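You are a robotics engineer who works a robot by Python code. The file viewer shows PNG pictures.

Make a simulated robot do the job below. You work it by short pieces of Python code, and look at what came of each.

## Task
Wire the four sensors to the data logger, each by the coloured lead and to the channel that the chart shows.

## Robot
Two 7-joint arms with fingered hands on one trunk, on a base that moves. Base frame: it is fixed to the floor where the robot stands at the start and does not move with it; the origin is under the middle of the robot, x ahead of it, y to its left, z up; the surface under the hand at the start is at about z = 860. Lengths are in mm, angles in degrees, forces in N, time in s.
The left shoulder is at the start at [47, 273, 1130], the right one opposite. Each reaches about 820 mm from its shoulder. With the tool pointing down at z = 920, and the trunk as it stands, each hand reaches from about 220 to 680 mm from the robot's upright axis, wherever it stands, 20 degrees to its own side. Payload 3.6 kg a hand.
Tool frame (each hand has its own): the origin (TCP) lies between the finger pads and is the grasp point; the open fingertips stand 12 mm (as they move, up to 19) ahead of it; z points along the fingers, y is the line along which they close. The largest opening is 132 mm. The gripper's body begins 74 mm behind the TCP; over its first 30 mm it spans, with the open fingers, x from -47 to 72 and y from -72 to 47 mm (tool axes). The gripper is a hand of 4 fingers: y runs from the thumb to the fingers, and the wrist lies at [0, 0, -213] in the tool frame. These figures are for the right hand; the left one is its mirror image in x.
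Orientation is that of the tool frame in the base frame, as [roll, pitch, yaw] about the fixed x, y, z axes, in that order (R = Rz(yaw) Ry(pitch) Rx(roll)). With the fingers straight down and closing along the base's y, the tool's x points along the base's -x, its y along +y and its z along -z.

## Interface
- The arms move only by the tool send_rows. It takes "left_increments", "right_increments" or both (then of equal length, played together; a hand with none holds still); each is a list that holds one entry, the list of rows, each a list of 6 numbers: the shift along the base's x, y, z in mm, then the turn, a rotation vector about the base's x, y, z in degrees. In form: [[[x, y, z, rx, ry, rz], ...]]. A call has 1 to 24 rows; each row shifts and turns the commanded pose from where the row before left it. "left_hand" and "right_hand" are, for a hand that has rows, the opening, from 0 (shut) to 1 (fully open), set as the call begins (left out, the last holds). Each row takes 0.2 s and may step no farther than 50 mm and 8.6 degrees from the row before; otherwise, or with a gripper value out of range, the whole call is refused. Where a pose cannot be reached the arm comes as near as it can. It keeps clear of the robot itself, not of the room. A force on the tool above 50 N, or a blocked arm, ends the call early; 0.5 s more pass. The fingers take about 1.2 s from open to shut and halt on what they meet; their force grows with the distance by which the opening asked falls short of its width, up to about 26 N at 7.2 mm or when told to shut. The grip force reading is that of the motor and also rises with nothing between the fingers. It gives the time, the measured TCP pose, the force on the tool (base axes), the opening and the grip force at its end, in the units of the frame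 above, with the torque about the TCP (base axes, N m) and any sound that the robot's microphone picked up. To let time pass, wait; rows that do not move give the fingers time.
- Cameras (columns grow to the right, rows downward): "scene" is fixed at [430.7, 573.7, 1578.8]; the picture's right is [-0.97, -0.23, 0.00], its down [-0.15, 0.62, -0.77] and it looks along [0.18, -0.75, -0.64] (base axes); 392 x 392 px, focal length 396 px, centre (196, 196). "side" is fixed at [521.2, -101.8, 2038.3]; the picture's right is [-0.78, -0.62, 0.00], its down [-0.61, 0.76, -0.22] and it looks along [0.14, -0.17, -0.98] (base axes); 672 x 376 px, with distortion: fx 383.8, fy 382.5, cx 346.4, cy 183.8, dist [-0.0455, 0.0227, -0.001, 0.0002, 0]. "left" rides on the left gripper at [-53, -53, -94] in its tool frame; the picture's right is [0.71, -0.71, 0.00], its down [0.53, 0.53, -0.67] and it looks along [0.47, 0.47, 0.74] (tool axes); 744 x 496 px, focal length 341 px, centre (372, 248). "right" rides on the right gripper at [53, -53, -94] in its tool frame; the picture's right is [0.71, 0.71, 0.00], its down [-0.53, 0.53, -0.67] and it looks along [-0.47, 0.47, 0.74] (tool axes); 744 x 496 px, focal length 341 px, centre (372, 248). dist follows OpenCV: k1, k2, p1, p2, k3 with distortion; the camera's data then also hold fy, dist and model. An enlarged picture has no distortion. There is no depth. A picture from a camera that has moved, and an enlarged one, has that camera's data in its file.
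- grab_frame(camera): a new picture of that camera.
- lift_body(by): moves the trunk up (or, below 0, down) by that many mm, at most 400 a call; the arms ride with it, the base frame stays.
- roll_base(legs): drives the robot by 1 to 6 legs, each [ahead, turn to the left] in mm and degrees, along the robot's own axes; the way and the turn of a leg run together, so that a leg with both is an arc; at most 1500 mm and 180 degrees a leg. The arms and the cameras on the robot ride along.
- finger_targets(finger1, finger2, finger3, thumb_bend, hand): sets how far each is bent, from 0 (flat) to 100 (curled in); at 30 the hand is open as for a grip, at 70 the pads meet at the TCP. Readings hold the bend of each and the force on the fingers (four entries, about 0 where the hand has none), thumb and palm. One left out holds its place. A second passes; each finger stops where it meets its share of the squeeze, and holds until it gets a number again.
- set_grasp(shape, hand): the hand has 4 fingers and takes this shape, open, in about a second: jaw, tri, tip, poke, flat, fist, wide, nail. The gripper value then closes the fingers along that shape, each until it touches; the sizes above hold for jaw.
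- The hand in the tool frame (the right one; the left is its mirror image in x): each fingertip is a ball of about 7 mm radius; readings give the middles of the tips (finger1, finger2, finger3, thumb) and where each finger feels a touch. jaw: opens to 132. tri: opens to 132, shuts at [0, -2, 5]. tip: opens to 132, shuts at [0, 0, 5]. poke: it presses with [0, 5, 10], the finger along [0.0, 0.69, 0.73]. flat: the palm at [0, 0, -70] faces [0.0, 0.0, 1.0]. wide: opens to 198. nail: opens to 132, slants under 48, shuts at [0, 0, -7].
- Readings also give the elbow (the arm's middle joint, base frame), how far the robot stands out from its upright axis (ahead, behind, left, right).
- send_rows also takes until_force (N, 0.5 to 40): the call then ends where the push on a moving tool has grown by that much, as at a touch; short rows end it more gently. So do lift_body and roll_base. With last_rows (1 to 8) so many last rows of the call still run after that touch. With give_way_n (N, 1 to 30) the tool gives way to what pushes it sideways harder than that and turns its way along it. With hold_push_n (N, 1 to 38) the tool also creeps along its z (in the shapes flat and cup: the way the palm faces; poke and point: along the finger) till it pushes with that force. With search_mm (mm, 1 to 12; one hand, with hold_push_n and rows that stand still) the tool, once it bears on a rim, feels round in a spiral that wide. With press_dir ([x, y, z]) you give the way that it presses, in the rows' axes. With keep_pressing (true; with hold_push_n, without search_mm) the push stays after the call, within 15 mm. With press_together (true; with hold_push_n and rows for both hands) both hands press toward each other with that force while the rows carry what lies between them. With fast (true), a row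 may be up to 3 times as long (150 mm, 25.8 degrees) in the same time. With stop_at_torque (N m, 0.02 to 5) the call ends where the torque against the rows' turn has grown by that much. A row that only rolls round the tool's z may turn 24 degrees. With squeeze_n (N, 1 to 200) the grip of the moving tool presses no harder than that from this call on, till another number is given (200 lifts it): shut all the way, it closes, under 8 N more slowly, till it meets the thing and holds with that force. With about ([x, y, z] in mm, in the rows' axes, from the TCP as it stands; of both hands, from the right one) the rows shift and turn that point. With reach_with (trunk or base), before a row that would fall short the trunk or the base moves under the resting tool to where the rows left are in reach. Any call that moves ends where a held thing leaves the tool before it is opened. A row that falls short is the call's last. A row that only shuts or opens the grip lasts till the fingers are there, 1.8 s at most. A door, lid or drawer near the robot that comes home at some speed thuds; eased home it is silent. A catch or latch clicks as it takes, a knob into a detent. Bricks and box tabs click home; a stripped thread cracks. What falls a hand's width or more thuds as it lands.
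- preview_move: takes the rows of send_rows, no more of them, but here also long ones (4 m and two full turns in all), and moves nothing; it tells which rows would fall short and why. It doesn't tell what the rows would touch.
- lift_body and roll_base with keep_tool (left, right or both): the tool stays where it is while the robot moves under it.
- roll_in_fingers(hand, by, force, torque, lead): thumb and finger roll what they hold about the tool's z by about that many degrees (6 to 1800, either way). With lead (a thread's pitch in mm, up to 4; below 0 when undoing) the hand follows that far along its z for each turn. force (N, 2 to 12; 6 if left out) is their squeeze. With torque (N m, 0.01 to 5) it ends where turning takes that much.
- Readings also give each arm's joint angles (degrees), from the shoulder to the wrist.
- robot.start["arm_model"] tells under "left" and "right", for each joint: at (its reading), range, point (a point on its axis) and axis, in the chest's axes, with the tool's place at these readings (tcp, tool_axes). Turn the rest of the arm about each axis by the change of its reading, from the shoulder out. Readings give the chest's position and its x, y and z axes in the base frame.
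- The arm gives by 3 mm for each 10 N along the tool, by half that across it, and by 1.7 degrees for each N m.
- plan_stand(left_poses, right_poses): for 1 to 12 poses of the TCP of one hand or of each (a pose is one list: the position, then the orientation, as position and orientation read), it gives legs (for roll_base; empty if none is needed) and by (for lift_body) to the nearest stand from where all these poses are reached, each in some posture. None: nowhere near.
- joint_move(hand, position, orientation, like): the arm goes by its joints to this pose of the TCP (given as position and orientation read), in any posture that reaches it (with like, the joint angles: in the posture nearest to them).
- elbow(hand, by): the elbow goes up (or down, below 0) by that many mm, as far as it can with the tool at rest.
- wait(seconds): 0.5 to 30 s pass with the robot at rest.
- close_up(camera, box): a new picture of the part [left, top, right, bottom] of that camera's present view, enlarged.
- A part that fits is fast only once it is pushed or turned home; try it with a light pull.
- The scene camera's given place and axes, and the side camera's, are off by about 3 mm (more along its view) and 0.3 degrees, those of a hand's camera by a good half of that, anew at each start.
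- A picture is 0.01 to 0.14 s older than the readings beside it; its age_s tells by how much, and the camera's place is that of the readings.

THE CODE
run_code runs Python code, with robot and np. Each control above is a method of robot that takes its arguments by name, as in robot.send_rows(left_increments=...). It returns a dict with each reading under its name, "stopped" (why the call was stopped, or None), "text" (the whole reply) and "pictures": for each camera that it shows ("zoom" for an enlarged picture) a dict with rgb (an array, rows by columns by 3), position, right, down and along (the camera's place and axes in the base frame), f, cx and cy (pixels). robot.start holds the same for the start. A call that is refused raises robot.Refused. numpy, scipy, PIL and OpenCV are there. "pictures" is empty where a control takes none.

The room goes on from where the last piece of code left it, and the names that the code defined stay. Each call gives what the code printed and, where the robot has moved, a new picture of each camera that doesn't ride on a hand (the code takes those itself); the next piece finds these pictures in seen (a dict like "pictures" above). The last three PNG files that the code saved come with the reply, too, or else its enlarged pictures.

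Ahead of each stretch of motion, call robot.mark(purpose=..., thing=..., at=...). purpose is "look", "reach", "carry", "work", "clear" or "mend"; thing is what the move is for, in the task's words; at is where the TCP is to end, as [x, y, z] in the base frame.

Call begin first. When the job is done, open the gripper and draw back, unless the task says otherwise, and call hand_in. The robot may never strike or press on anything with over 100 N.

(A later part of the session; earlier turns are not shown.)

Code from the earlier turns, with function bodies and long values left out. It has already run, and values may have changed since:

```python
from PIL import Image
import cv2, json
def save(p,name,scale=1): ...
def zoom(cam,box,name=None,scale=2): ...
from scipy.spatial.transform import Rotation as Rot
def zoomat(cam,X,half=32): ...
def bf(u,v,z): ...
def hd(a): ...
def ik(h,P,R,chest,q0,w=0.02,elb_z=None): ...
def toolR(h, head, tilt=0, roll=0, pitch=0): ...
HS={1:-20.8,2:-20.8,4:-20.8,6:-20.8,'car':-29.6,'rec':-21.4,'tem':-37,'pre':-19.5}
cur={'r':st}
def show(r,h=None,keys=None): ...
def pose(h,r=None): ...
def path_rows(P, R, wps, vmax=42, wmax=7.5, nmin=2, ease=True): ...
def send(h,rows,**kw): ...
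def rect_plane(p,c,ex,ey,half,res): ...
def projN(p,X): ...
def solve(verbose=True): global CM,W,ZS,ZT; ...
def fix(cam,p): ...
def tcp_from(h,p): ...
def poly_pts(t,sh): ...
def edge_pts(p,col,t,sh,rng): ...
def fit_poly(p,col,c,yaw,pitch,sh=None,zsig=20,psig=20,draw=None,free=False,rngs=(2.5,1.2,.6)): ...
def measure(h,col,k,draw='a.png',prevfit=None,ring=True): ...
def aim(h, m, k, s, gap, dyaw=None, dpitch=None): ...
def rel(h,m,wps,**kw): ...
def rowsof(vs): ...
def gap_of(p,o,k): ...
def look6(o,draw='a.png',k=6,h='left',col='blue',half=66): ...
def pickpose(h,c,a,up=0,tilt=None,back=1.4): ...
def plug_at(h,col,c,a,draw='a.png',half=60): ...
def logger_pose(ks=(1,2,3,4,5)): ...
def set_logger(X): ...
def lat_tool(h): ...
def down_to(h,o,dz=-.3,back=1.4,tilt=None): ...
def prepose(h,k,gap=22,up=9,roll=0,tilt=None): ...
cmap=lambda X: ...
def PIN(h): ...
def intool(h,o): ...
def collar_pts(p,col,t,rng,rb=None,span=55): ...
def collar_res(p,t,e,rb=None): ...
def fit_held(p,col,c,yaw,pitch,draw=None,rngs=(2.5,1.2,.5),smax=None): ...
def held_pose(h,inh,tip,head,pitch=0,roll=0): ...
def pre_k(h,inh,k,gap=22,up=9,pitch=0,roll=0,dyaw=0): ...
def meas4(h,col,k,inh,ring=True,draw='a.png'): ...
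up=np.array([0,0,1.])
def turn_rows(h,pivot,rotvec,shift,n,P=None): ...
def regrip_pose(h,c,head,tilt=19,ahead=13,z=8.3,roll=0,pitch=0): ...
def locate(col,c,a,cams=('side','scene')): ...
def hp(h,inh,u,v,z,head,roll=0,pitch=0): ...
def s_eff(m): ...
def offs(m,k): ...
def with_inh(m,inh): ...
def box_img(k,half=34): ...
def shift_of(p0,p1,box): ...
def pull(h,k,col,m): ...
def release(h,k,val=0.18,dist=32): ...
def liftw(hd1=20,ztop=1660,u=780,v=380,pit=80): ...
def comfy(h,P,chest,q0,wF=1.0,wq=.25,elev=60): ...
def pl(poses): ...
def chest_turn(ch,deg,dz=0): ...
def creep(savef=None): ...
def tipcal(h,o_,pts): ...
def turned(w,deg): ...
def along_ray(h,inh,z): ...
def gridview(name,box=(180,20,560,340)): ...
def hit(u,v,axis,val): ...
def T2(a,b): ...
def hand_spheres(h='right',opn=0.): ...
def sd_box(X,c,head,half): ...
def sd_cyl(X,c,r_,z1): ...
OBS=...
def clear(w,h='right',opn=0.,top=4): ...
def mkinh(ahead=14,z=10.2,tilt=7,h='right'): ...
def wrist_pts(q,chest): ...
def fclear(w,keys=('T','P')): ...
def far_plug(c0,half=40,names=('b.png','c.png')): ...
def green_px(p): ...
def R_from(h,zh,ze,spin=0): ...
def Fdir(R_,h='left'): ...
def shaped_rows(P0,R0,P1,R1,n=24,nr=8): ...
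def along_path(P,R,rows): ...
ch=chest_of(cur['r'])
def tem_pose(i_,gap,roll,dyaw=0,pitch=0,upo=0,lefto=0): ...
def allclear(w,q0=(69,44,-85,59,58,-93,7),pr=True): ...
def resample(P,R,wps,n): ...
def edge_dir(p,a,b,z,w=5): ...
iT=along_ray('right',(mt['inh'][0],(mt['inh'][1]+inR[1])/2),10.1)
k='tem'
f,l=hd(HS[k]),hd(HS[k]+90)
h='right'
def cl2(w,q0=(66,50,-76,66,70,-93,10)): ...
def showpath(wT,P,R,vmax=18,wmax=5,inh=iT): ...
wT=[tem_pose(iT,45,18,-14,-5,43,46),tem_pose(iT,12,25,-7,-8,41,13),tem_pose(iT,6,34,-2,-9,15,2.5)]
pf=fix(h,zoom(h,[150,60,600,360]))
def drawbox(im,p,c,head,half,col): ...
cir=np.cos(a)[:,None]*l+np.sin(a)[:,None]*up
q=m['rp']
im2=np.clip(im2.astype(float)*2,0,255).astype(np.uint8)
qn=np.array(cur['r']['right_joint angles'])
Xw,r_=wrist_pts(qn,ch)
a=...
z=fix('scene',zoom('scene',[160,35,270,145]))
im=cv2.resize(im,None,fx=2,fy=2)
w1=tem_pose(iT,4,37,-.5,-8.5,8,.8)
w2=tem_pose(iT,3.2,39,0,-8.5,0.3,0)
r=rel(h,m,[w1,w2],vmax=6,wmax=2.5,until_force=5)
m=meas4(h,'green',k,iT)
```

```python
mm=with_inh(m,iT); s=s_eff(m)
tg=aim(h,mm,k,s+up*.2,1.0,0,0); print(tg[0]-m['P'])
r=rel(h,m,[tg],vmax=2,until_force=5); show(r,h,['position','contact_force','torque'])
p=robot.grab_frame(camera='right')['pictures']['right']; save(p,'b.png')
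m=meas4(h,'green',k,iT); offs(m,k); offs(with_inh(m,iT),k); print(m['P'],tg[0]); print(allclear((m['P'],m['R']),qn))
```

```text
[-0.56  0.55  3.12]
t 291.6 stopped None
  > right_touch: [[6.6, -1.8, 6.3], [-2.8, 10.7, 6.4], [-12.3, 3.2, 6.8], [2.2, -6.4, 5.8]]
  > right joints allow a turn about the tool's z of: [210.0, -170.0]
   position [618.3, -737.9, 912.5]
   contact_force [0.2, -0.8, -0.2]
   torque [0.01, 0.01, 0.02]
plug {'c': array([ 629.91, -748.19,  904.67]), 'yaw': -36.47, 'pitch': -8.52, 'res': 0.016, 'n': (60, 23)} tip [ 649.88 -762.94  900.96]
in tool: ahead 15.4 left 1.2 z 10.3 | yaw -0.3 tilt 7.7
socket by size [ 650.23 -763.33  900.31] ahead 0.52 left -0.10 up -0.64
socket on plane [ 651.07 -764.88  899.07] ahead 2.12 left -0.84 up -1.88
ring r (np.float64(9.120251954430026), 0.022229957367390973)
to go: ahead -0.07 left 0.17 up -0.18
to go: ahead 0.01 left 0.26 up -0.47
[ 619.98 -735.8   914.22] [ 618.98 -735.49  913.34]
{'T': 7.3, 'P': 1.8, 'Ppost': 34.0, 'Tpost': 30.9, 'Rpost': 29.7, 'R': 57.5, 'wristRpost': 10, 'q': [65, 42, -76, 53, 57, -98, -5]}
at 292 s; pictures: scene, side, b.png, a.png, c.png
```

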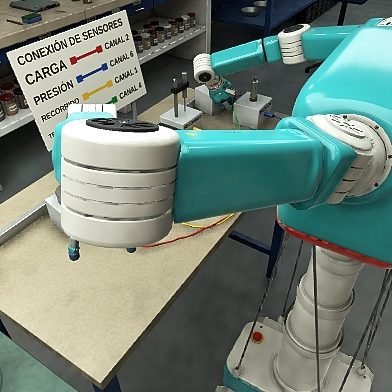

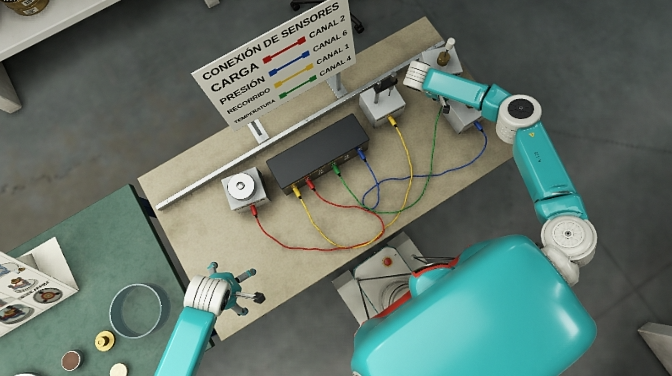

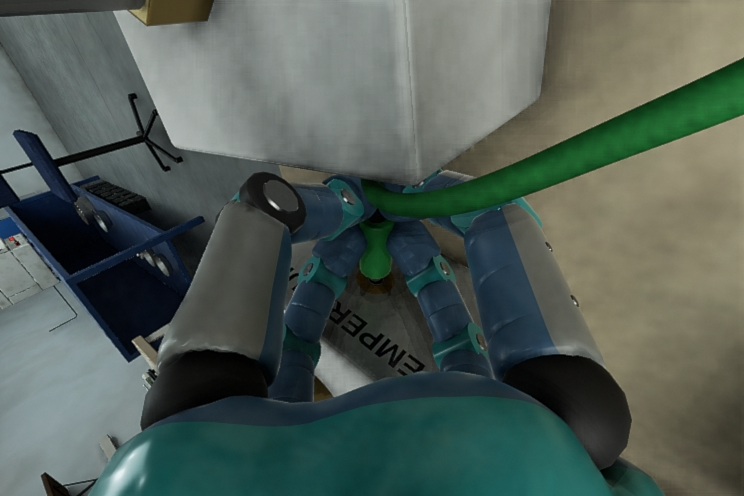

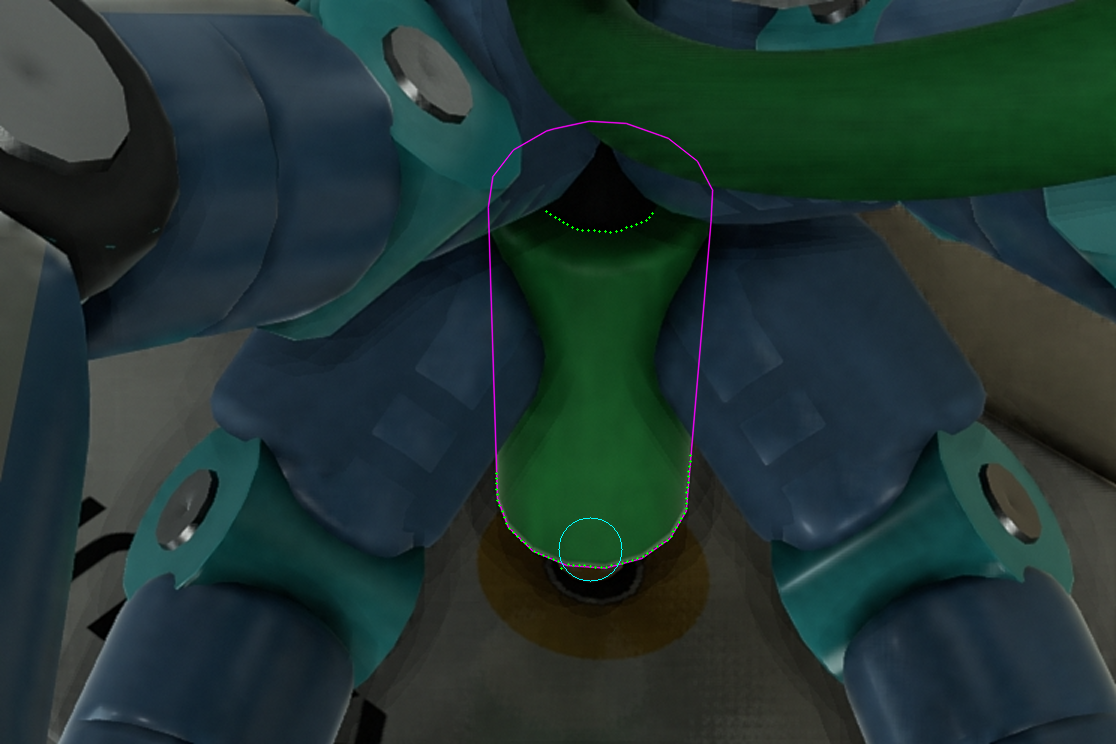

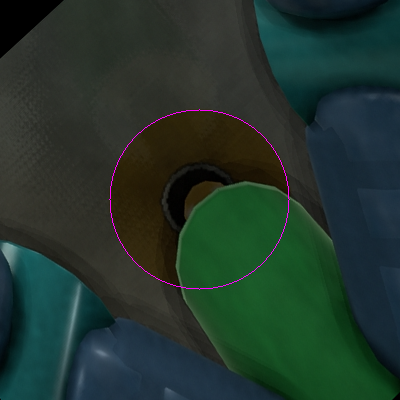

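```python
s=s_eff(m)+up*.2; sT=s.copy()
a1=aim(h,m,k,s,-2,-.2,3.2); a2=aim(h,m,k,s,-4.2,-.3,7.0)
for a in(a1,a2): print(a[0]-m['P'],allclear(a,qn))
home=aim(h,m,k,s,-9.5,-.3,8.5)
robot.mark(purpose='work',thing='green plug into the TEMPERATURA socket',at=[float(x) for x in home[0]])
r=rel(h,m,[a1,a2],vmax=1.5,wmax=1.8,until_force=6); show(r,h,['position','contact_force','torque','finger forces'])
m=meas4(h,'green',k,m['inh']); offs(m,k); print('gap',gap_of(m['pf'],m,k)); print(m['P'],a2[0]); print(allclear((m['P'],m['R']),qn))
```

```text
[ 1.2  -0.51 -2.25] {'T': 6.2, 'P': 0.4, 'Ppost': 33.4, 'Tpost': 32.0, 'Rpost': 30.8, 'R': 55.7, 'wristRpost': 14, 'q': [64, 43, -76, 56, 56, -97, -1]}
[ 2.5  -1.39 -4.98] {'T': 4.9, 'P': -1.7, 'Ppost': 32.6, 'Tpost': 33.3, 'Rpost': 32.4, 'R': 53.9, 'wristRpost': 18, 'q': [63, 44, -76, 60, 54, -96, 3]}
t 292.8 stopped None
  > right_touch: [[6.9, -2.8, 5.7], [-2.9, 12.2, 8.7], [-11.7, 2.9, 8.9], [2.1, -5.9, 5.3]]
  > right joints allow a turn about the tool's z of: [210.0, -180.0]
   position [621.5, -735.8, 909.5]
   contact_force [0.7, -0.5, 4.2]
   torque [0.29, 0.35, 0.01]
   finger forces [9.5, 15.0, 10.8, 0.1, 17.1, 0.0]
plug {'c': array([ 631.08, -750.75,  902.82]), 'yaw': -37.38, 'pitch': -4.08, 'res': 0.008, 'n': (53, 0)} tip [ 650.97 -765.95  901.04]
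in tool: ahead 15.4 left 1.5 z 12.4 | yaw 0.3 tilt 9.8
socket by size [ 648.87 -764.3   901.1 ] ahead -2.67 left 0.06 up 0.06
socket on plane [ 650.   -766.32  899.75] ahead -0.56 left -0.89 up -1.28
ring r (np.float64(9.149358420656936), 0.046000976384574344)
to go: ahead -3.30 left 0.34 up 0.47
gap (6.4, 0.15)
[ 620.86 -736.68  912.39] [ 622.47 -737.19  909.24]
{'T': 6.6, 'P': -1.6, 'Ppost': 31.3, 'Tpost': 34.4, 'Rpost': 32.9, 'R': 55.5, 'wristRpost': 19, 'q': [63, 44, -76, 60, 54, -96, 3]}
at 293 s; pictures: scene, side, a.png, c.png
```

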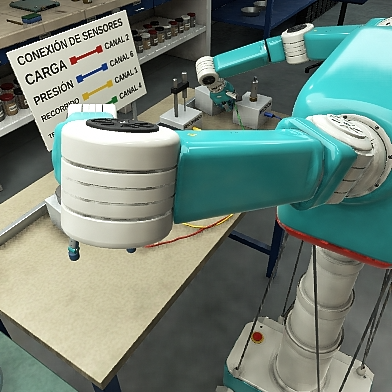

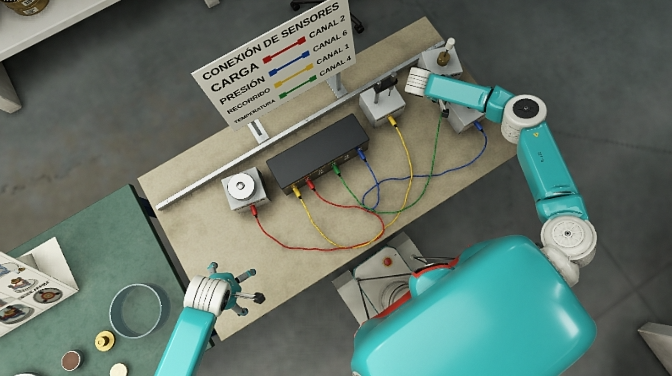

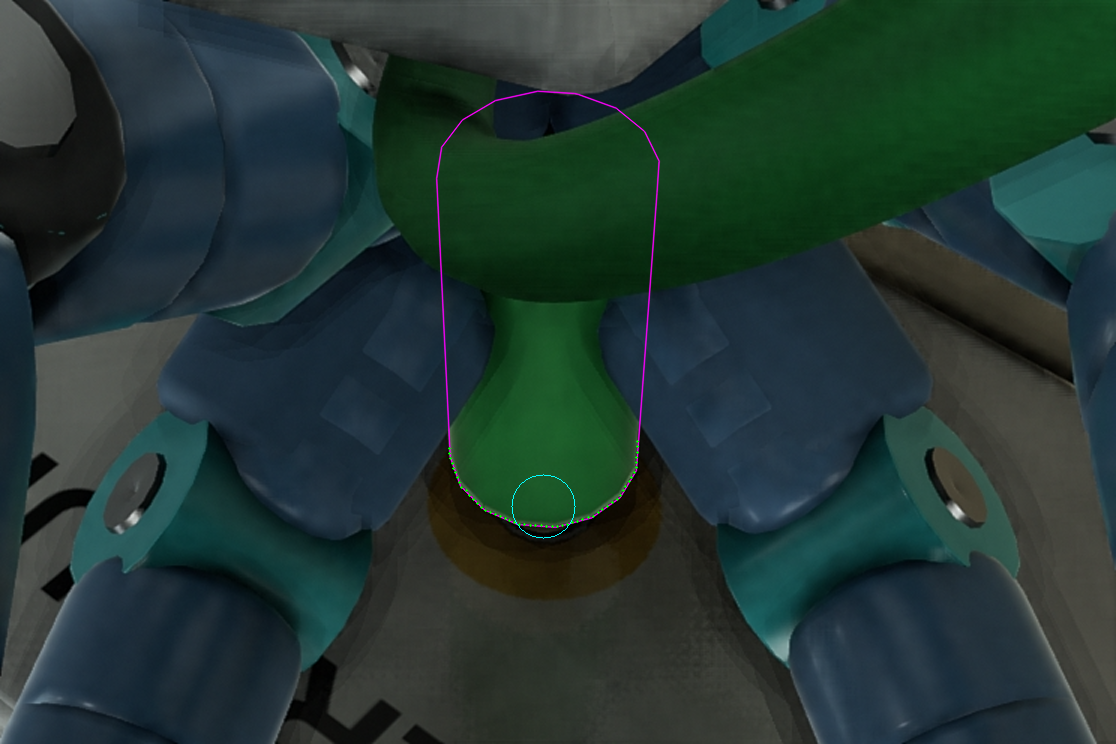

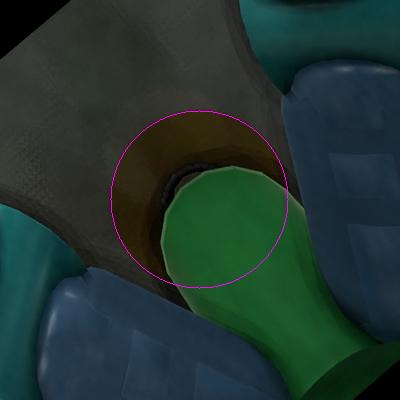

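```python
mm=with_inh(m,iT); print('hand pitch',mm['pitch'],mm['yaw'])
piv=m['tip']
rows=turn_rows(h,piv,-f*3,f*3.0,3,P=m['P'])
for w in along_path(m['P'],m['R'],rows): print(allclear(w,qn))
r=send(h,rows,until_force=7); show(r,h,['position','contact_force','torque','finger forces'])
F=np.array(r['right_contact_force']); print('F',F@f,F@l,F[2])
m=meas4(h,'green',k,iT); offs(m,k); mm=with_inh(m,iT); offs(mm,k); print('hand pitch',mm['pitch'],mm['yaw']); print('gap',gap_of(m['pf'],m,k)); print(allclear((m['P'],m['R']),qn))
```

```text
hand pitch -1.8098685367715162 -36.95820071496664
{'T': 5.6, 'P': -0.5, 'Ppost': 32.6, 'Tpost': 33.5, 'Rpost': 30.3, 'R': 53.8, 'wristRpost': 16, 'q': [64, 44, -76, 59, 53, -97, 2]}
{'T': 4.6, 'P': 0.7, 'Ppost': 33.9, 'Tpost': 32.5, 'Rpost': 27.8, 'R': 52.2, 'wristRpost': 13, 'q': [64, 43, -77, 58, 53, -97, 2]}
{'T': 3.6, 'P': 1.8, 'Ppost': 35.3, 'Tpost': 31.6, 'Rpost': 25.4, 'R': 50.7, 'wristRpost': 10, 'q': [64, 42, -77, 57, 53, -97, 2]}
t 293.7 stopped None
  > right_touch: [[5.8, -2.9, 5.9], [-2.9, 11.5, 7.3], [-11.6, 3.4, 9.1], [2.5, -5.5, 6.3]]
  > right joints allow a turn about the tool's z of: [210.0, -180.0]
   position [621.5, -737.3, 908.3]
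   contact_force [-1.8, 2.0, 2.0]
   torque [0.1, 0.06, 0.0]
   finger forces [8.5, 14.4, 12.4, 0.0, 10.7, 0.0]
F -2.639363664738892 0.5232202645694124 2.0
plug {'c': array([ 631.36, -750.32,  901.14]), 'yaw': -36.8, 'pitch': -2.73, 'res': 0.011, 'n': (54, 0)} tip [ 651.43 -765.34  899.95]
in tool: ahead 15.4 left 1.6 z 12.2 | yaw 0.2 tilt 8.6
socket by size [ 648.64 -763.07  900.11] ahead -3.59 left 0.14 up 0.17
socket on plane [ 650.21 -766.04  898.26] ahead -0.56 left -1.29 up -1.69
ring r (np.float64(9.216378671070105), 0.0338489270679414)
to go: ahead -4.23 left 0.44 up 0.55
to go: ahead -3.93 left -0.57 up -1.76
hand pitch -1.482343424705673 -36.98965278908033
gap (5.75, 0.15)
{'T': 6.7, 'P': -1.9, 'Ppost': 32.7, 'Tpost': 34.8, 'Rpost': 27.5, 'R': 50.1, 'wristRpost': 14, 'q': [64, 43, -77, 58, 53, -97, 3]}
at 294 s; pictures: scene, side, a.png, c.png
```

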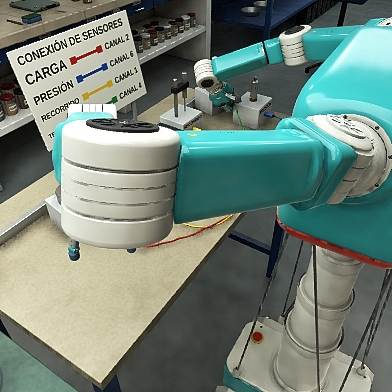

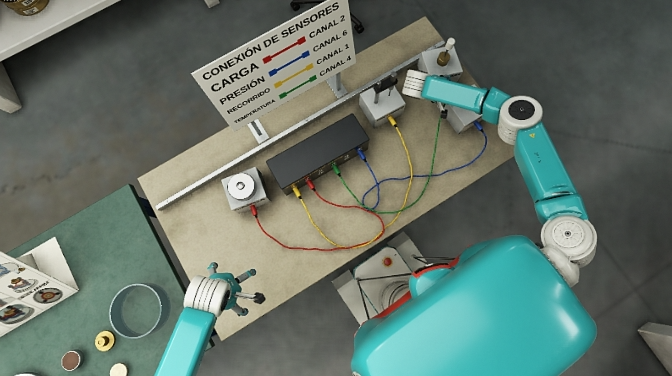

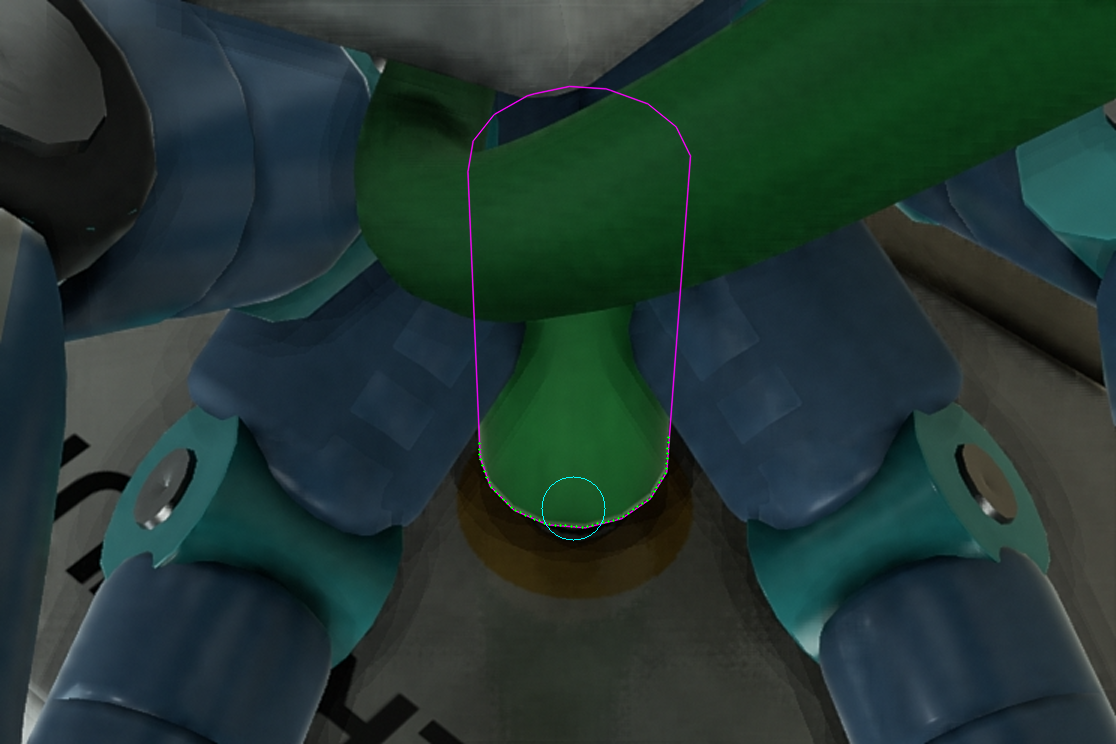

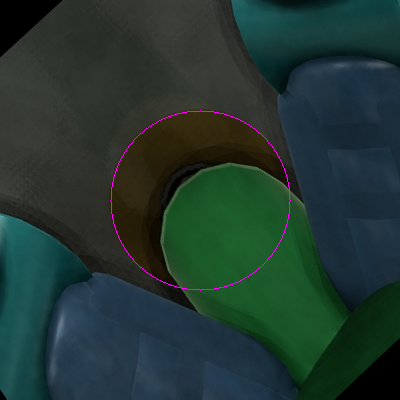

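```python
b0={n:None for n in ()}
rows=turn_rows(h,m['tip'],-l*1.0,f*3.0,2,P=m['P'])+rowsof([f*1.5]*7)
print(np.round(rows,2)[:3])
r=send(h,rows,until_force=12); show(r,h,['position','contact_force','torque','finger forces'])
F=np.array(r['right_contact_force']); print('F',F@f,F@l,F[2])
m=meas4(h,'green',k,iT); offs(m,k); mm=with_inh(m,iT); print('hand pitch',mm['pitch'],mm['yaw']); print('gap',gap_of(m['pf'],m,k)); print(allclear((m['P'],m['R']),qn))
```

```text
[[ 1.13 -0.85 -0.36 -0.3  -0.4  -0.  ]
 [ 1.13 -0.85 -0.36 -0.3  -0.4  -0.  ]
 [ 1.2  -0.9   0.    0.    0.    0.  ]]
t 296.2 stopped stopped in row 9 (right hand): the force on the tool changed by as much as was asked; the commanded pose now lies on the row's line, as far along as the tool got
  > right_touch: [[6.4, -2.0, 6.4], [-2.1, 12.3, 8.2], [-12.0, 3.0, 8.5], [2.2, -6.2, 6.4]]
  > right joints allow a turn about the tool's z of: [210.0, -180.0]
  > heard: snap
  > stopped in row 9 (right hand): the force on the tool changed by as much as was asked; the commanded pose now lies on the row's line, as far along as the tool got
   position [626.5, -741.0, 905.6]
   contact_force [-3.9, 3.5, 1.2]
   torque [0.01, 0.01, -0.07]
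   finger forces [8.6, 14.8, 14.8, 0.1, 8.6, 0.1]
F -5.219434941504611 0.46636776410978226 1.2
plug {'c': array([ 638.  , -755.06,  901.32]), 'yaw': -37.73, 'pitch': -1.58, 'res': 0.017, 'n': (56, 21)} tip [ 657.84 -770.41  900.63]
in tool: ahead 15.0 left 1.3 z 11.0 | yaw -0.4 tilt 8.8
socket by size [ 650.26 -764.8   900.61] ahead -9.43 left -0.05 up -0.01
socket on plane [ 650.61 -765.5   900.19] ahead -8.73 left -0.41 up -0.43
ring r (np.float64(9.053213634584873), 0.059922658620084945)
to go: ahead -10.06 left 0.26 up 0.37
hand pitch -0.545024932278131 -37.31438522778926
gap (-0.55, 0.12)
{'T': -2.0, 'P': 3.3, 'Ppost': 38.9, 'Tpost': 27.0, 'Rpost': 24.8, 'R': 50.6, 'wristRpost': 8, 'q': [64, 41, -77, 55, 52, -96, 2]}
at 296 s; pictures: scene, side, a.png, c.png
```

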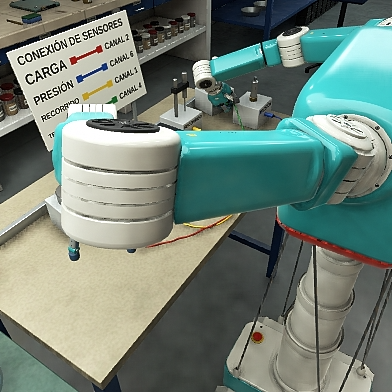

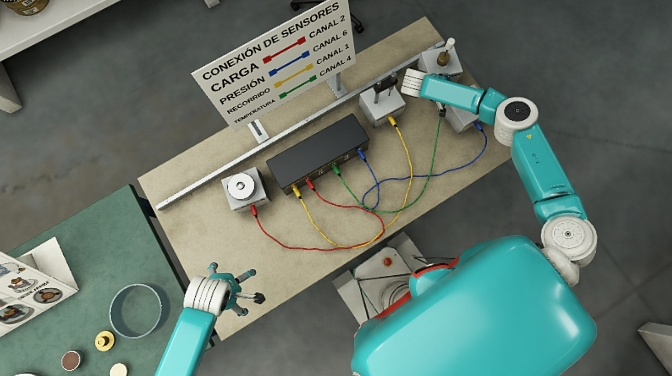

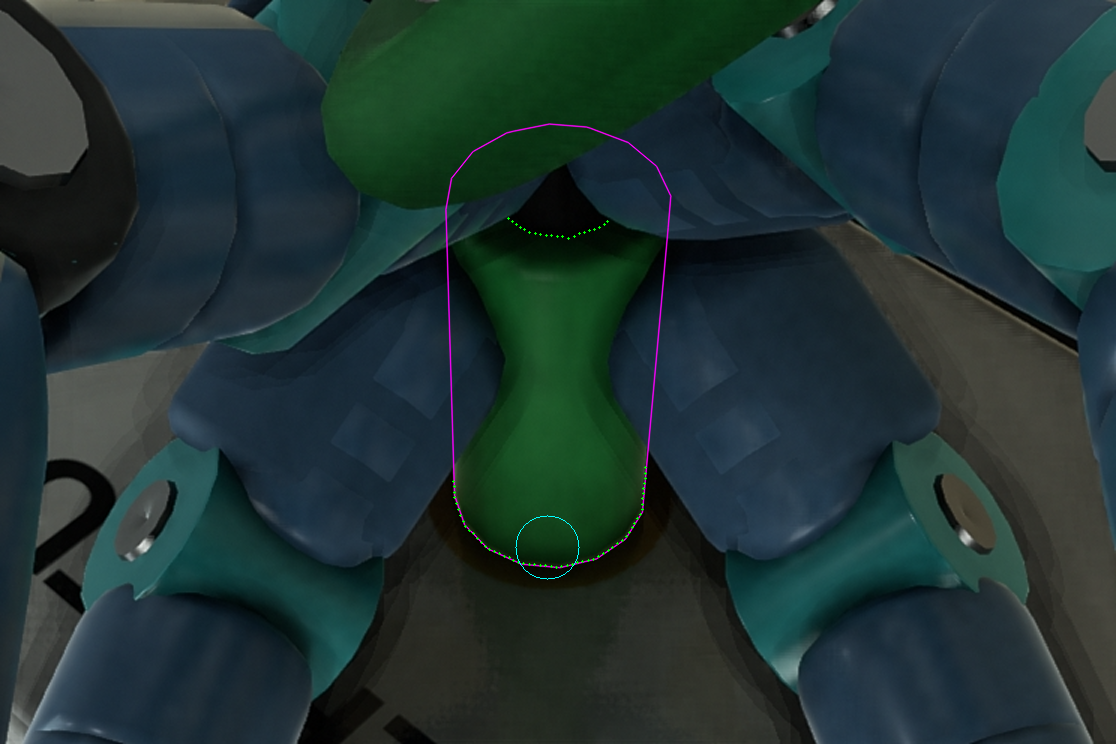

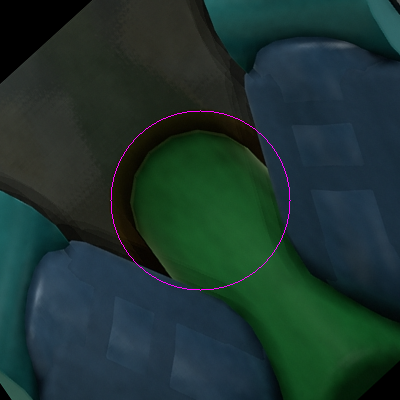

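```python
o=pull(h,k,'green',m)
r=cur['r']; F=np.array(r['right_contact_force']); print('F',F@f,F@l,F[2],r['right_torque'],r['right_finger forces'])
```

```text
t 297.2 stopped None
  > left_mean force: [-0.09, 0.18, -0.12]
  > right_mean force: [2.89, -2.41, -1.13]
  > right_touch: [[5.7, -1.9, 5.7], [-3.1, 12.3, 8.1], [-11.6, 3.2, 8.6], [1.4, -6.3, 5.7]]
  > right joints allow a turn about the tool's z of: [210.0, -180.0]
   position [626.2, -740.9, 907.0]
   finger forces [8.4, 12.5, 11.8, 0.1, 9.1, 0.0]
pull 3.757760534464402
plug {'c': array([ 637.16, -754.04,  899.92]), 'yaw': -37.8, 'pitch': -1.87, 'res': 0.018, 'n': (57, 16)} tip [ 656.98 -769.42  899.1 ]
in tool: ahead 15.4 left 1.3 z 11.3 | yaw -0.3 tilt 9.5
(-0.6, 0.14)
F 2.6992660245904507 -0.6032934016642858 0.0 [-0.01, 0.04, 0.04] [8.4, 12.5, 11.8, 0.1, 9.1, 0.0]
at 297 s; pictures: scene, side, a.png
```

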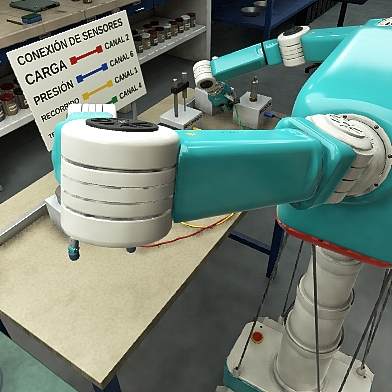

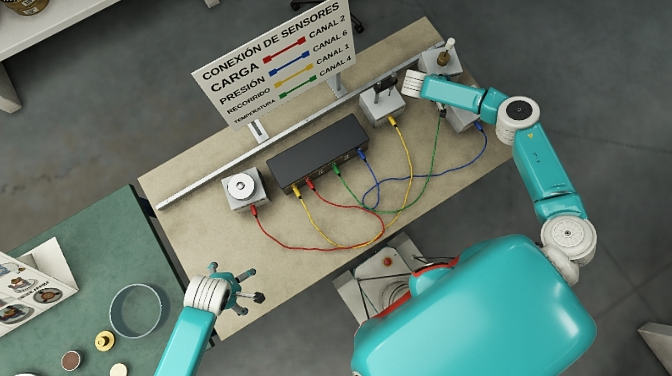

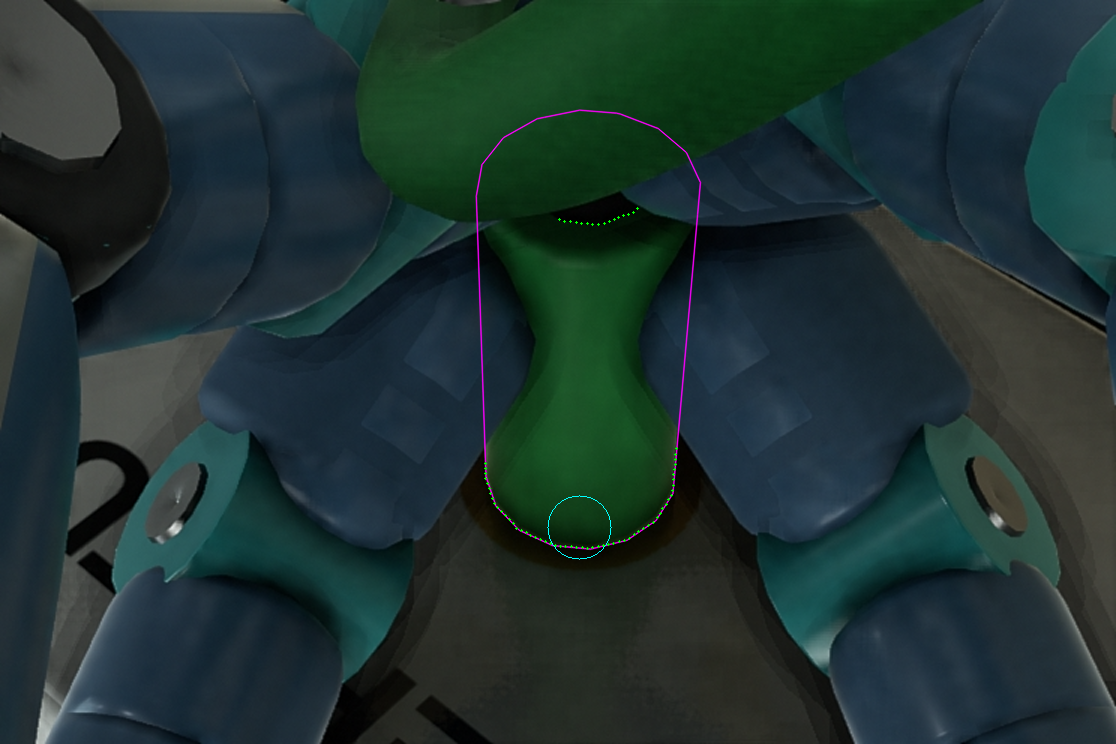

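```python
z=fix('scene',zoom('scene',[190,65,255,130])); Image.fromarray(cv2.resize(np.asarray(z['rgb']).astype(np.uint8),None,fx=2,fy=2,interpolation=cv2.INTER_CUBIC)).save('a.png')
z2=fix('side',zoom('side',[390,65,500,127])); save(z2,'b.png')
p=fix(h,robot.grab_frame(camera='right')['pictures']['right']); save(p,'c.png')
P,R=tcp_from(h,p); print(P,pose(h)[0]); qn=np.array(cur['r']['right_joint angles'])
def clo(w,opn):
    N,S=hand_spheres(h,opn); X=w[0]+S[:,:3]@w[1].T; keep=np.array([str(n)!='wrist' for n in N]); o={}
    for n in('T','P','Ppost','Tpost','Rpost','R','table'):
        d=OBS[n](X[keep])-S[keep,3]; o[n]=(round(float(d.min()),1),str(np.array(N)[keep][d.argmin()]))
    qq,e=ik('right',w[0],w[1],ch,qn); Xw,r_=wrist_pts(qq,ch); o['wrist']=round(float(OBS['Rpost'](Xw).min()-r_)); return o
for opn in(0,.1,.15,.2,.27): print(opn,clo((P,R),opn))
```

```text
[ 626.81 -740.    907.79] [ 626.2 -740.9  907. ]
0 {'T': (0.0, 'f2'), 'P': (1.0, 'th'), 'Ppost': (37.5, 'th'), 'Tpost': (29.1, 'f3'), 'Rpost': (25.4, 'body'), 'R': (49.4, 'body'), 'table': (30.9, 'f2'), 'wrist': 11}
0.1 {'T': (4.0, 'f2'), 'P': (2.6, 'th'), 'Ppost': (40.5, 'th'), 'Tpost': (33.4, 'f3'), 'Rpost': (25.4, 'body'), 'R': (49.4, 'body'), 'table': (35.8, 'f1'), 'wrist': 11}
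0.15 {'T': (4.0, 'f2'), 'P': (2.5, 'th'), 'Ppost': (40.5, 'th'), 'Tpost': (33.4, 'f3'), 'Rpost': (25.4, 'body'), 'R': (49.4, 'body'), 'table': (35.8, 'f1'), 'wrist': 11}
0.2 {'T': (4.0, 'f2'), 'P': (2.5, 'th'), 'Ppost': (40.5, 'th'), 'Tpost': (33.4, 'f3'), 'Rpost': (25.4, 'body'), 'R': (49.4, 'body'), 'table': (35.8, 'f1'), 'wrist': 11}
0.27 {'T': (4.0, 'f2'), 'P': (2.5, 'th'), 'Ppost': (40.5, 'th'), 'Tpost': (33.3, 'f3'), 'Rpost': (25.4, 'body'), 'R': (49.4, 'body'), 'table': (35.8, 'f1'), 'wrist': 11}
at 297 s; pictures: a.png, b.png, c.png
```

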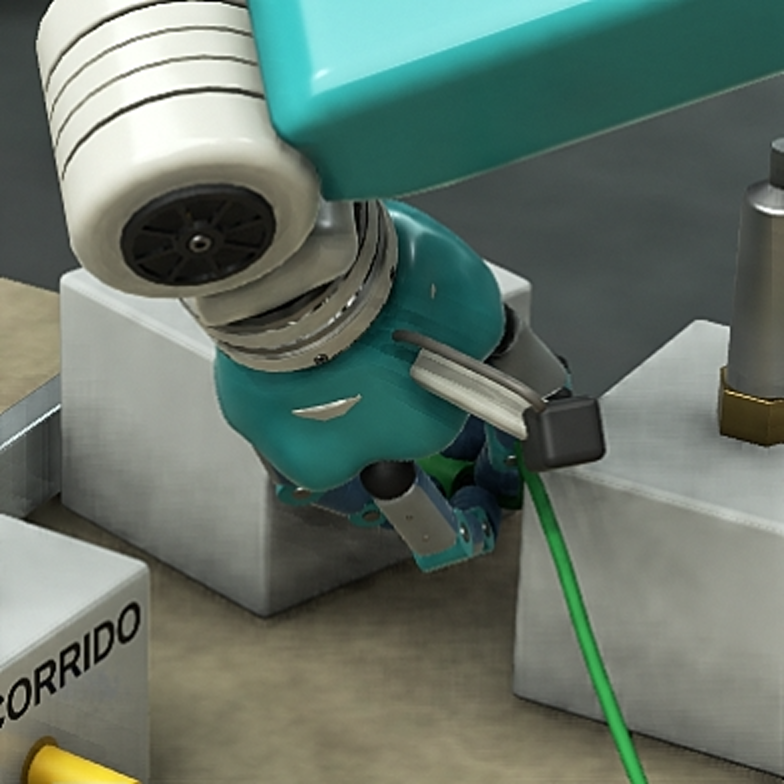

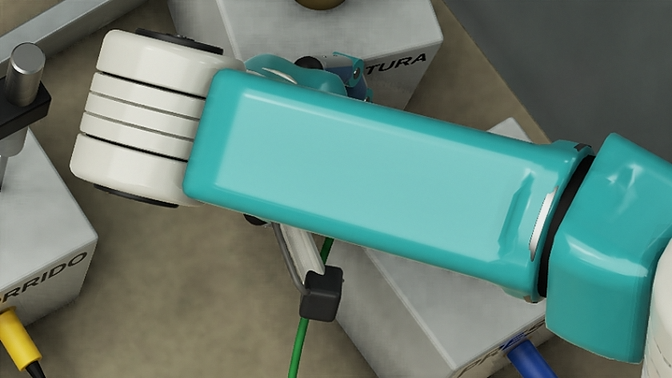

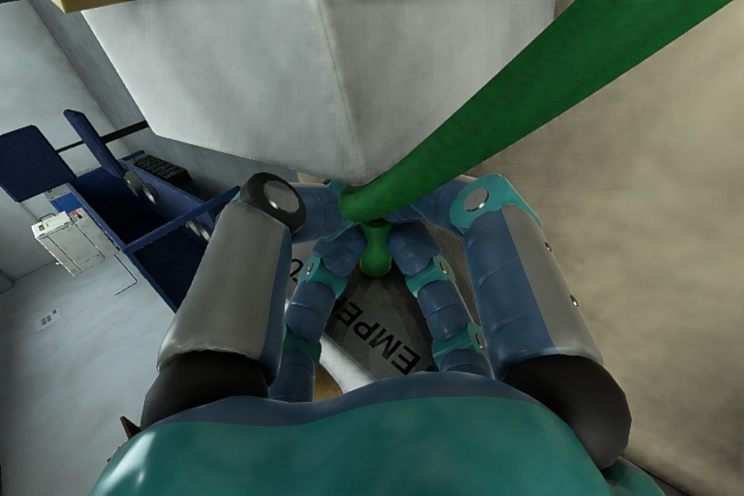

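```python
Rr=lambda a:Rot.from_rotvec(f*np.radians(a)).as_matrix()@R
zt=-R[:,2]; print(zt@f,zt@l,zt[2])
wR=[(P+f*1.5+zt*9+up*3,Rr(1.5)),(P+f*1+up*36+l*13,Rr(8)),(P-f*4+up*85+l*20,Rr(20))]
rows=rowsof([f*1.5])+path_rows(P+f*1.5,R,wR,vmax=16,wmax=5)
print(len(rows),robot.preview_move(right_increments=[rows])['text'].split('\n')[0])
for w in along_path(P,R,rows): print(np.round(w[0]-P),clo(w,18.2))
```

```text
-0.12992057714127694 0.6591495096744319 0.740704102547862
8 every row is in reach
[ 1. -1.  0.] {'T': (-2.5, 'f2'), 'P': (0.8, 'th'), 'Ppost': (35.1, 'th'), 'Tpost': (26.5, 'f3'), 'Rpost': (24.9, 'body'), 'R': (49.7, 'body'), 'table': (27.1, 'f1'), 'wrist': 9}
[3. 4. 7.] {'T': (-1.2, 'f2'), 'P': (3.7, 'th'), 'Ppost': (36.8, 'th'), 'Tpost': (27.9, 'f3'), 'Rpost': (22.9, 'body'), 'R': (49.6, 'body'), 'table': (34.4, 'f1'), 'wrist': 9}
[ 7.  7. 22.] {'T': (0.5, 'f2'), 'P': (10.2, 'th'), 'Ppost': (38.9, 'th'), 'Tpost': (27.9, 'f3'), 'Rpost': (24.9, 'body'), 'R': (59.2, 'body'), 'table': (49.3, 'f1'), 'wrist': 19}
[ 9. 10. 37.] {'T': (5.2, 'f2'), 'P': (18.5, 'th'), 'Ppost': (39.3, 'th'), 'Tpost': (28.0, 'f3'), 'Rpost': (31.5, 'body'), 'R': (71.1, 'body'), 'table': (65.2, 'f1'), 'wrist': 33}
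[ 9. 13. 53.] {'T': (15.5, 'f2'), 'P': (23.9, 'f1'), 'Ppost': (38.0, 'th'), 'Tpost': (29.4, 'f3'), 'Rpost': (46.4, 'body'), 'R': (86.4, 'body'), 'table': (80.9, 'f1'), 'wrist': 51}
[ 9. 16. 68.] {'T': (29.1, 'f2'), 'P': (33.3, 'f1'), 'Ppost': (36.6, 'th'), 'Tpost': (30.9, 'f3'), 'Rpost': (64.7, 'body'), 'R': (94.4, 'f1'), 'table': (96.9, 'f1'), 'wrist': 73}
[ 9. 18. 80.] {'T': (39.6, 'f2'), 'P': (41.9, 'f1'), 'Ppost': (35.6, 'th'), 'Tpost': (31.9, 'f3'), 'Rpost': (73.7, 'body'), 'R': (100.5, 'f1'), 'table': (109.0, 'f1'), 'wrist': 90}
[ 9. 18. 85.] {'T': (44.8, 'f2'), 'P': (46.2, 'f1'), 'Ppost': (35.2, 'th'), 'Tpost': (32.4, 'f3'), 'Rpost': (75.2, 'body'), 'R': (103.9, 'f1'), 'table': (114.6, 'f1'), 'wrist': 98}
at 297 s; pictures: scene, side
```

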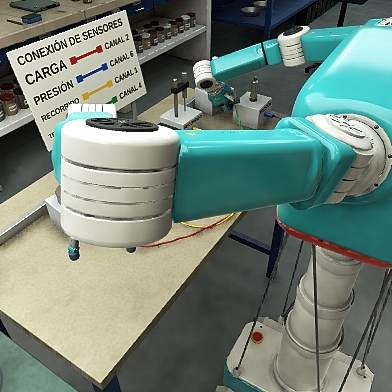

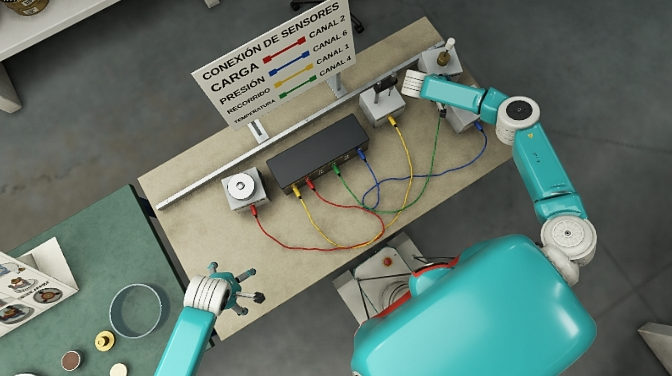

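```python
robot.mark(purpose='clear',thing='green plug in the TEMPERATURA socket',at=[float(x) for x in wR[-1][0]])
r=send(h,rows,right_hand=0.17); show(r,h)
p=fix(h,robot.grab_frame(camera='right')['pictures']['right']); save(p,'a.png')
```

```text
t 299.3 stopped None
  > right joints allow a turn about the tool's z of: [180.0, -180.0]
   position [634.3, -721.8, 991.0]
   orientation [-169.0, 19.7, 102.5]
   contact_force [0.2, 0.6, 0.0]
   torque [0.02, 0.0, 0.02]
   opening 22.6
   grasp_force 0.0
   shape jaw
   bend [63.0, 63.0, 63.0, 63.0]
   finger forces [0.1, 0.1, 0.0, 0.0, 0.0, 0.0]
   fingertips [[17.5, 0.1, 6.7], [-0.5, 18.0, 5.0], [-17.5, 0.2, 5.0], [-0.1, -17.7, 5.1]]
   joint angles [63.9, 56.6, -62.6, 75.5, 63.7, -96.8, 2.6]
   elbow [372.5, -683.7, 1215.9]
at 299 s; pictures: scene, side, a.png
```

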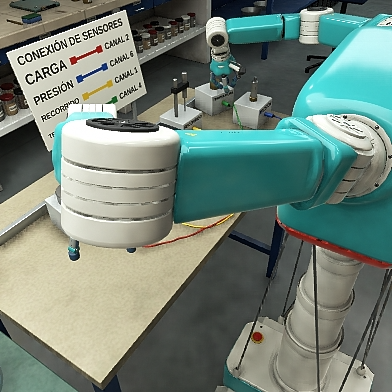

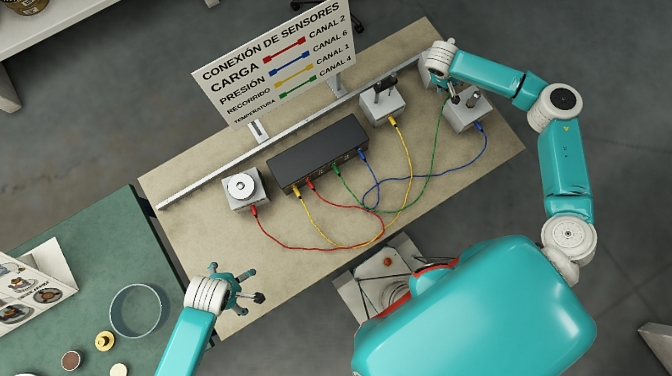

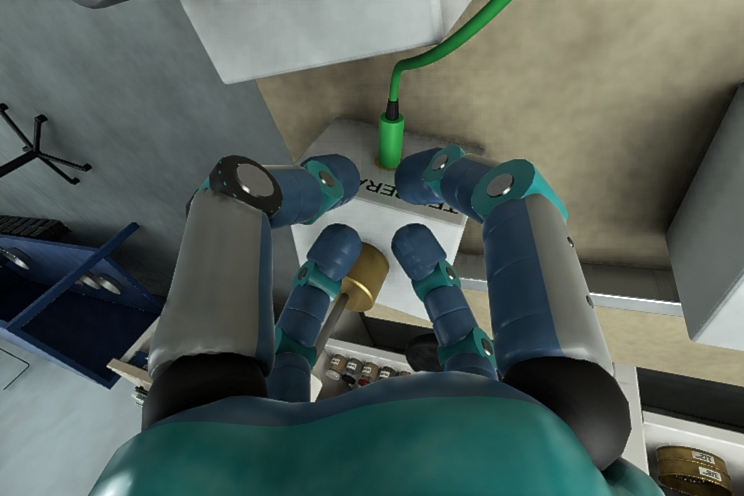

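```python
z=fix(h,zoomat(h,W[k]-f*15,42)); save(z,'a.png')
P,R=pose(h); qn=np.array(cur['r']['right_joint angles'])
Rf=toolR(h,-45,8,5)
wF=[(P+up*55+l*22-f*12,Rot.from_rotvec(f*np.radians(6)).as_matrix()@R),(bf(715,-370,1085),Rf)]
rows=path_rows(P,R,wF,vmax=34,wmax=7)
print(len(rows),robot.preview_move(right_increments=[rows])['text'].split('\n')[0], wF[-1][0])
for w in along_path(P,R,rows): print(np.round(w[0]-P),clo(w,47))
```

```text
8 every row is in reach [ 542.22 -595.08 1085.  ]
[ 2.  6. 19.] {'T': (52.2, 'f2'), 'P': (52.3, 'f1'), 'Ppost': (27.8, 'th'), 'Tpost': (26.2, 'f3'), 'Rpost': (76.1, 'body'), 'R': (101.4, 'f1'), 'table': (122.8, 'f1'), 'wrist': 115}
[ 4. 19. 48.] {'T': (85.1, 'f2'), 'P': (84.2, 'f1'), 'Ppost': (34.9, 'th'), 'Tpost': (36.0, 'f3'), 'Rpost': (80.1, 'body'), 'R': (110.6, 'f1'), 'table': (153.2, 'f1'), 'wrist': 146}
[ 2. 34. 63.] {'T': (105.9, 'f2'), 'P': (105.2, 'f1'), 'Ppost': (44.4, 'th'), 'Tpost': (49.9, 'f3'), 'Rpost': (71.1, 'f2'), 'R': (116.7, 'f1'), 'table': (169.7, 'f1'), 'wrist': 166}
[-9. 53. 75.] {'T': (125.5, 'f2'), 'P': (117.6, 'th'), 'Ppost': (53.8, 'th'), 'Tpost': (73.1, 'f3'), 'Rpost': (68.8, 'f2'), 'R': (127.9, 'f1'), 'table': (182.8, 'f1'), 'wrist': 187}
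[-29.  74.  85.] {'T': (147.1, 'f2'), 'P': (127.6, 'th'), 'Ppost': (67.5, 'th'), 'Tpost': (103.7, 'f3'), 'Rpost': (78.7, 'f2'), 'R': (135.4, 'f2'), 'table': (193.6, 'f1'), 'wrist': 211}
[-56.  97.  91.] {'T': (172.2, 'f2'), 'P': (135.9, 'th'), 'Ppost': (72.6, 'f3'), 'Tpost': (140.5, 'f3'), 'Rpost': (101.5, 'f2'), 'R': (148.1, 'f2'), 'table': (201.3, 'f1'), 'wrist': 232}
[-80. 117.  94.] {'T': (194.0, 'f2'), 'P': (141.9, 'th'), 'Ppost': (77.9, 'f3'), 'Tpost': (171.8, 'f3'), 'Rpost': (125.4, 'f2'), 'R': (162.0, 'f2'), 'table': (204.5, 'f1'), 'wrist': 248}
[-92. 127.  94.] {'T': (205.1, 'f2'), 'P': (143.7, 'f3'), 'Ppost': (83.3, 'f3'), 'Tpost': (187.5, 'f3'), 'Rpost': (138.2, 'f2'), 'R': (169.9, 'f2'), 'table': (205.3, 'f1'), 'wrist': 257}
at 299 s; pictures: scene, side, a.png
```

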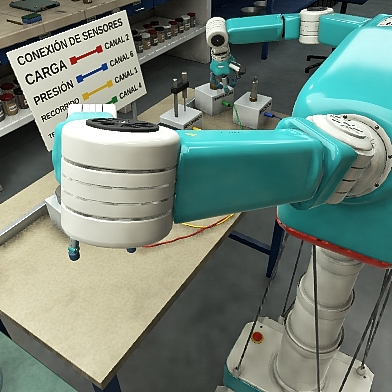

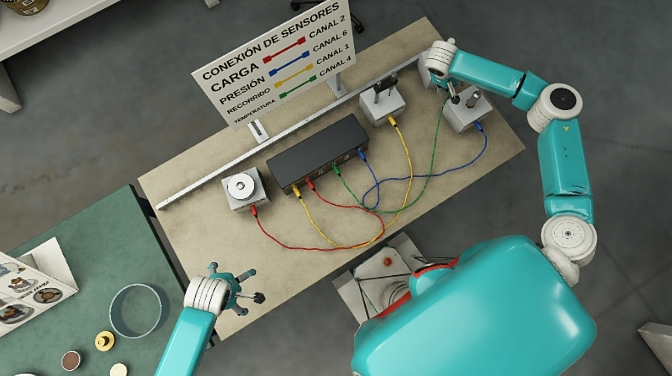

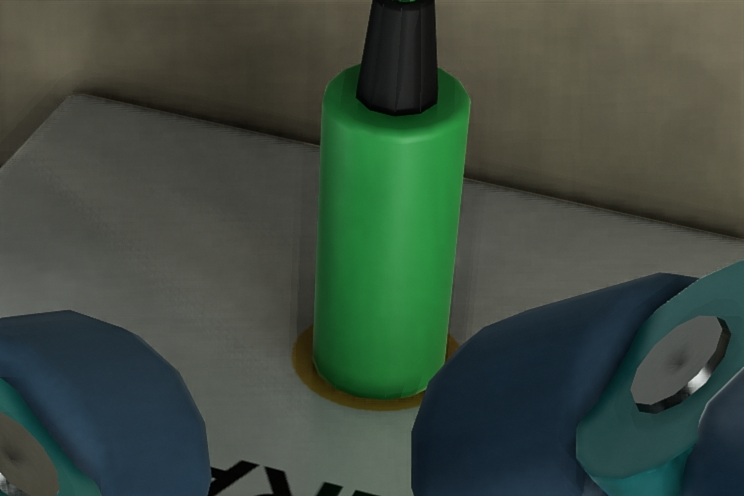

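```python
robot.mark(purpose='clear',thing='the wired sensors',at=[float(x) for x in wF[-1][0]])
r=send(h,rows,right_hand=0.7); show(r,h,['position','contact_force','opening'])
def big(p,name,s=2): Image.fromarray(cv2.resize(np.asarray(p['rgb']).astype(np.uint8),None,fx=s,fy=s,interpolation=cv2.INTER_CUBIC)).save(name)
big(zoom('side',[195,0,535,260]),'a.png')
big(zoom('side',[265,125,385,205]),'b.png')
big(zoom('side',[355,30,515,150]),'c.png')
```

```text
t 301.2 stopped None
  > right joints allow a turn about the tool's z of: [130.0, -210.0]
   position [540.0, -593.6, 1085.7]
   contact_force [-0.6, 0.7, 0.5]
   opening 90.3
at 301 s; pictures: scene, side, a.png, b.png, c.png
```

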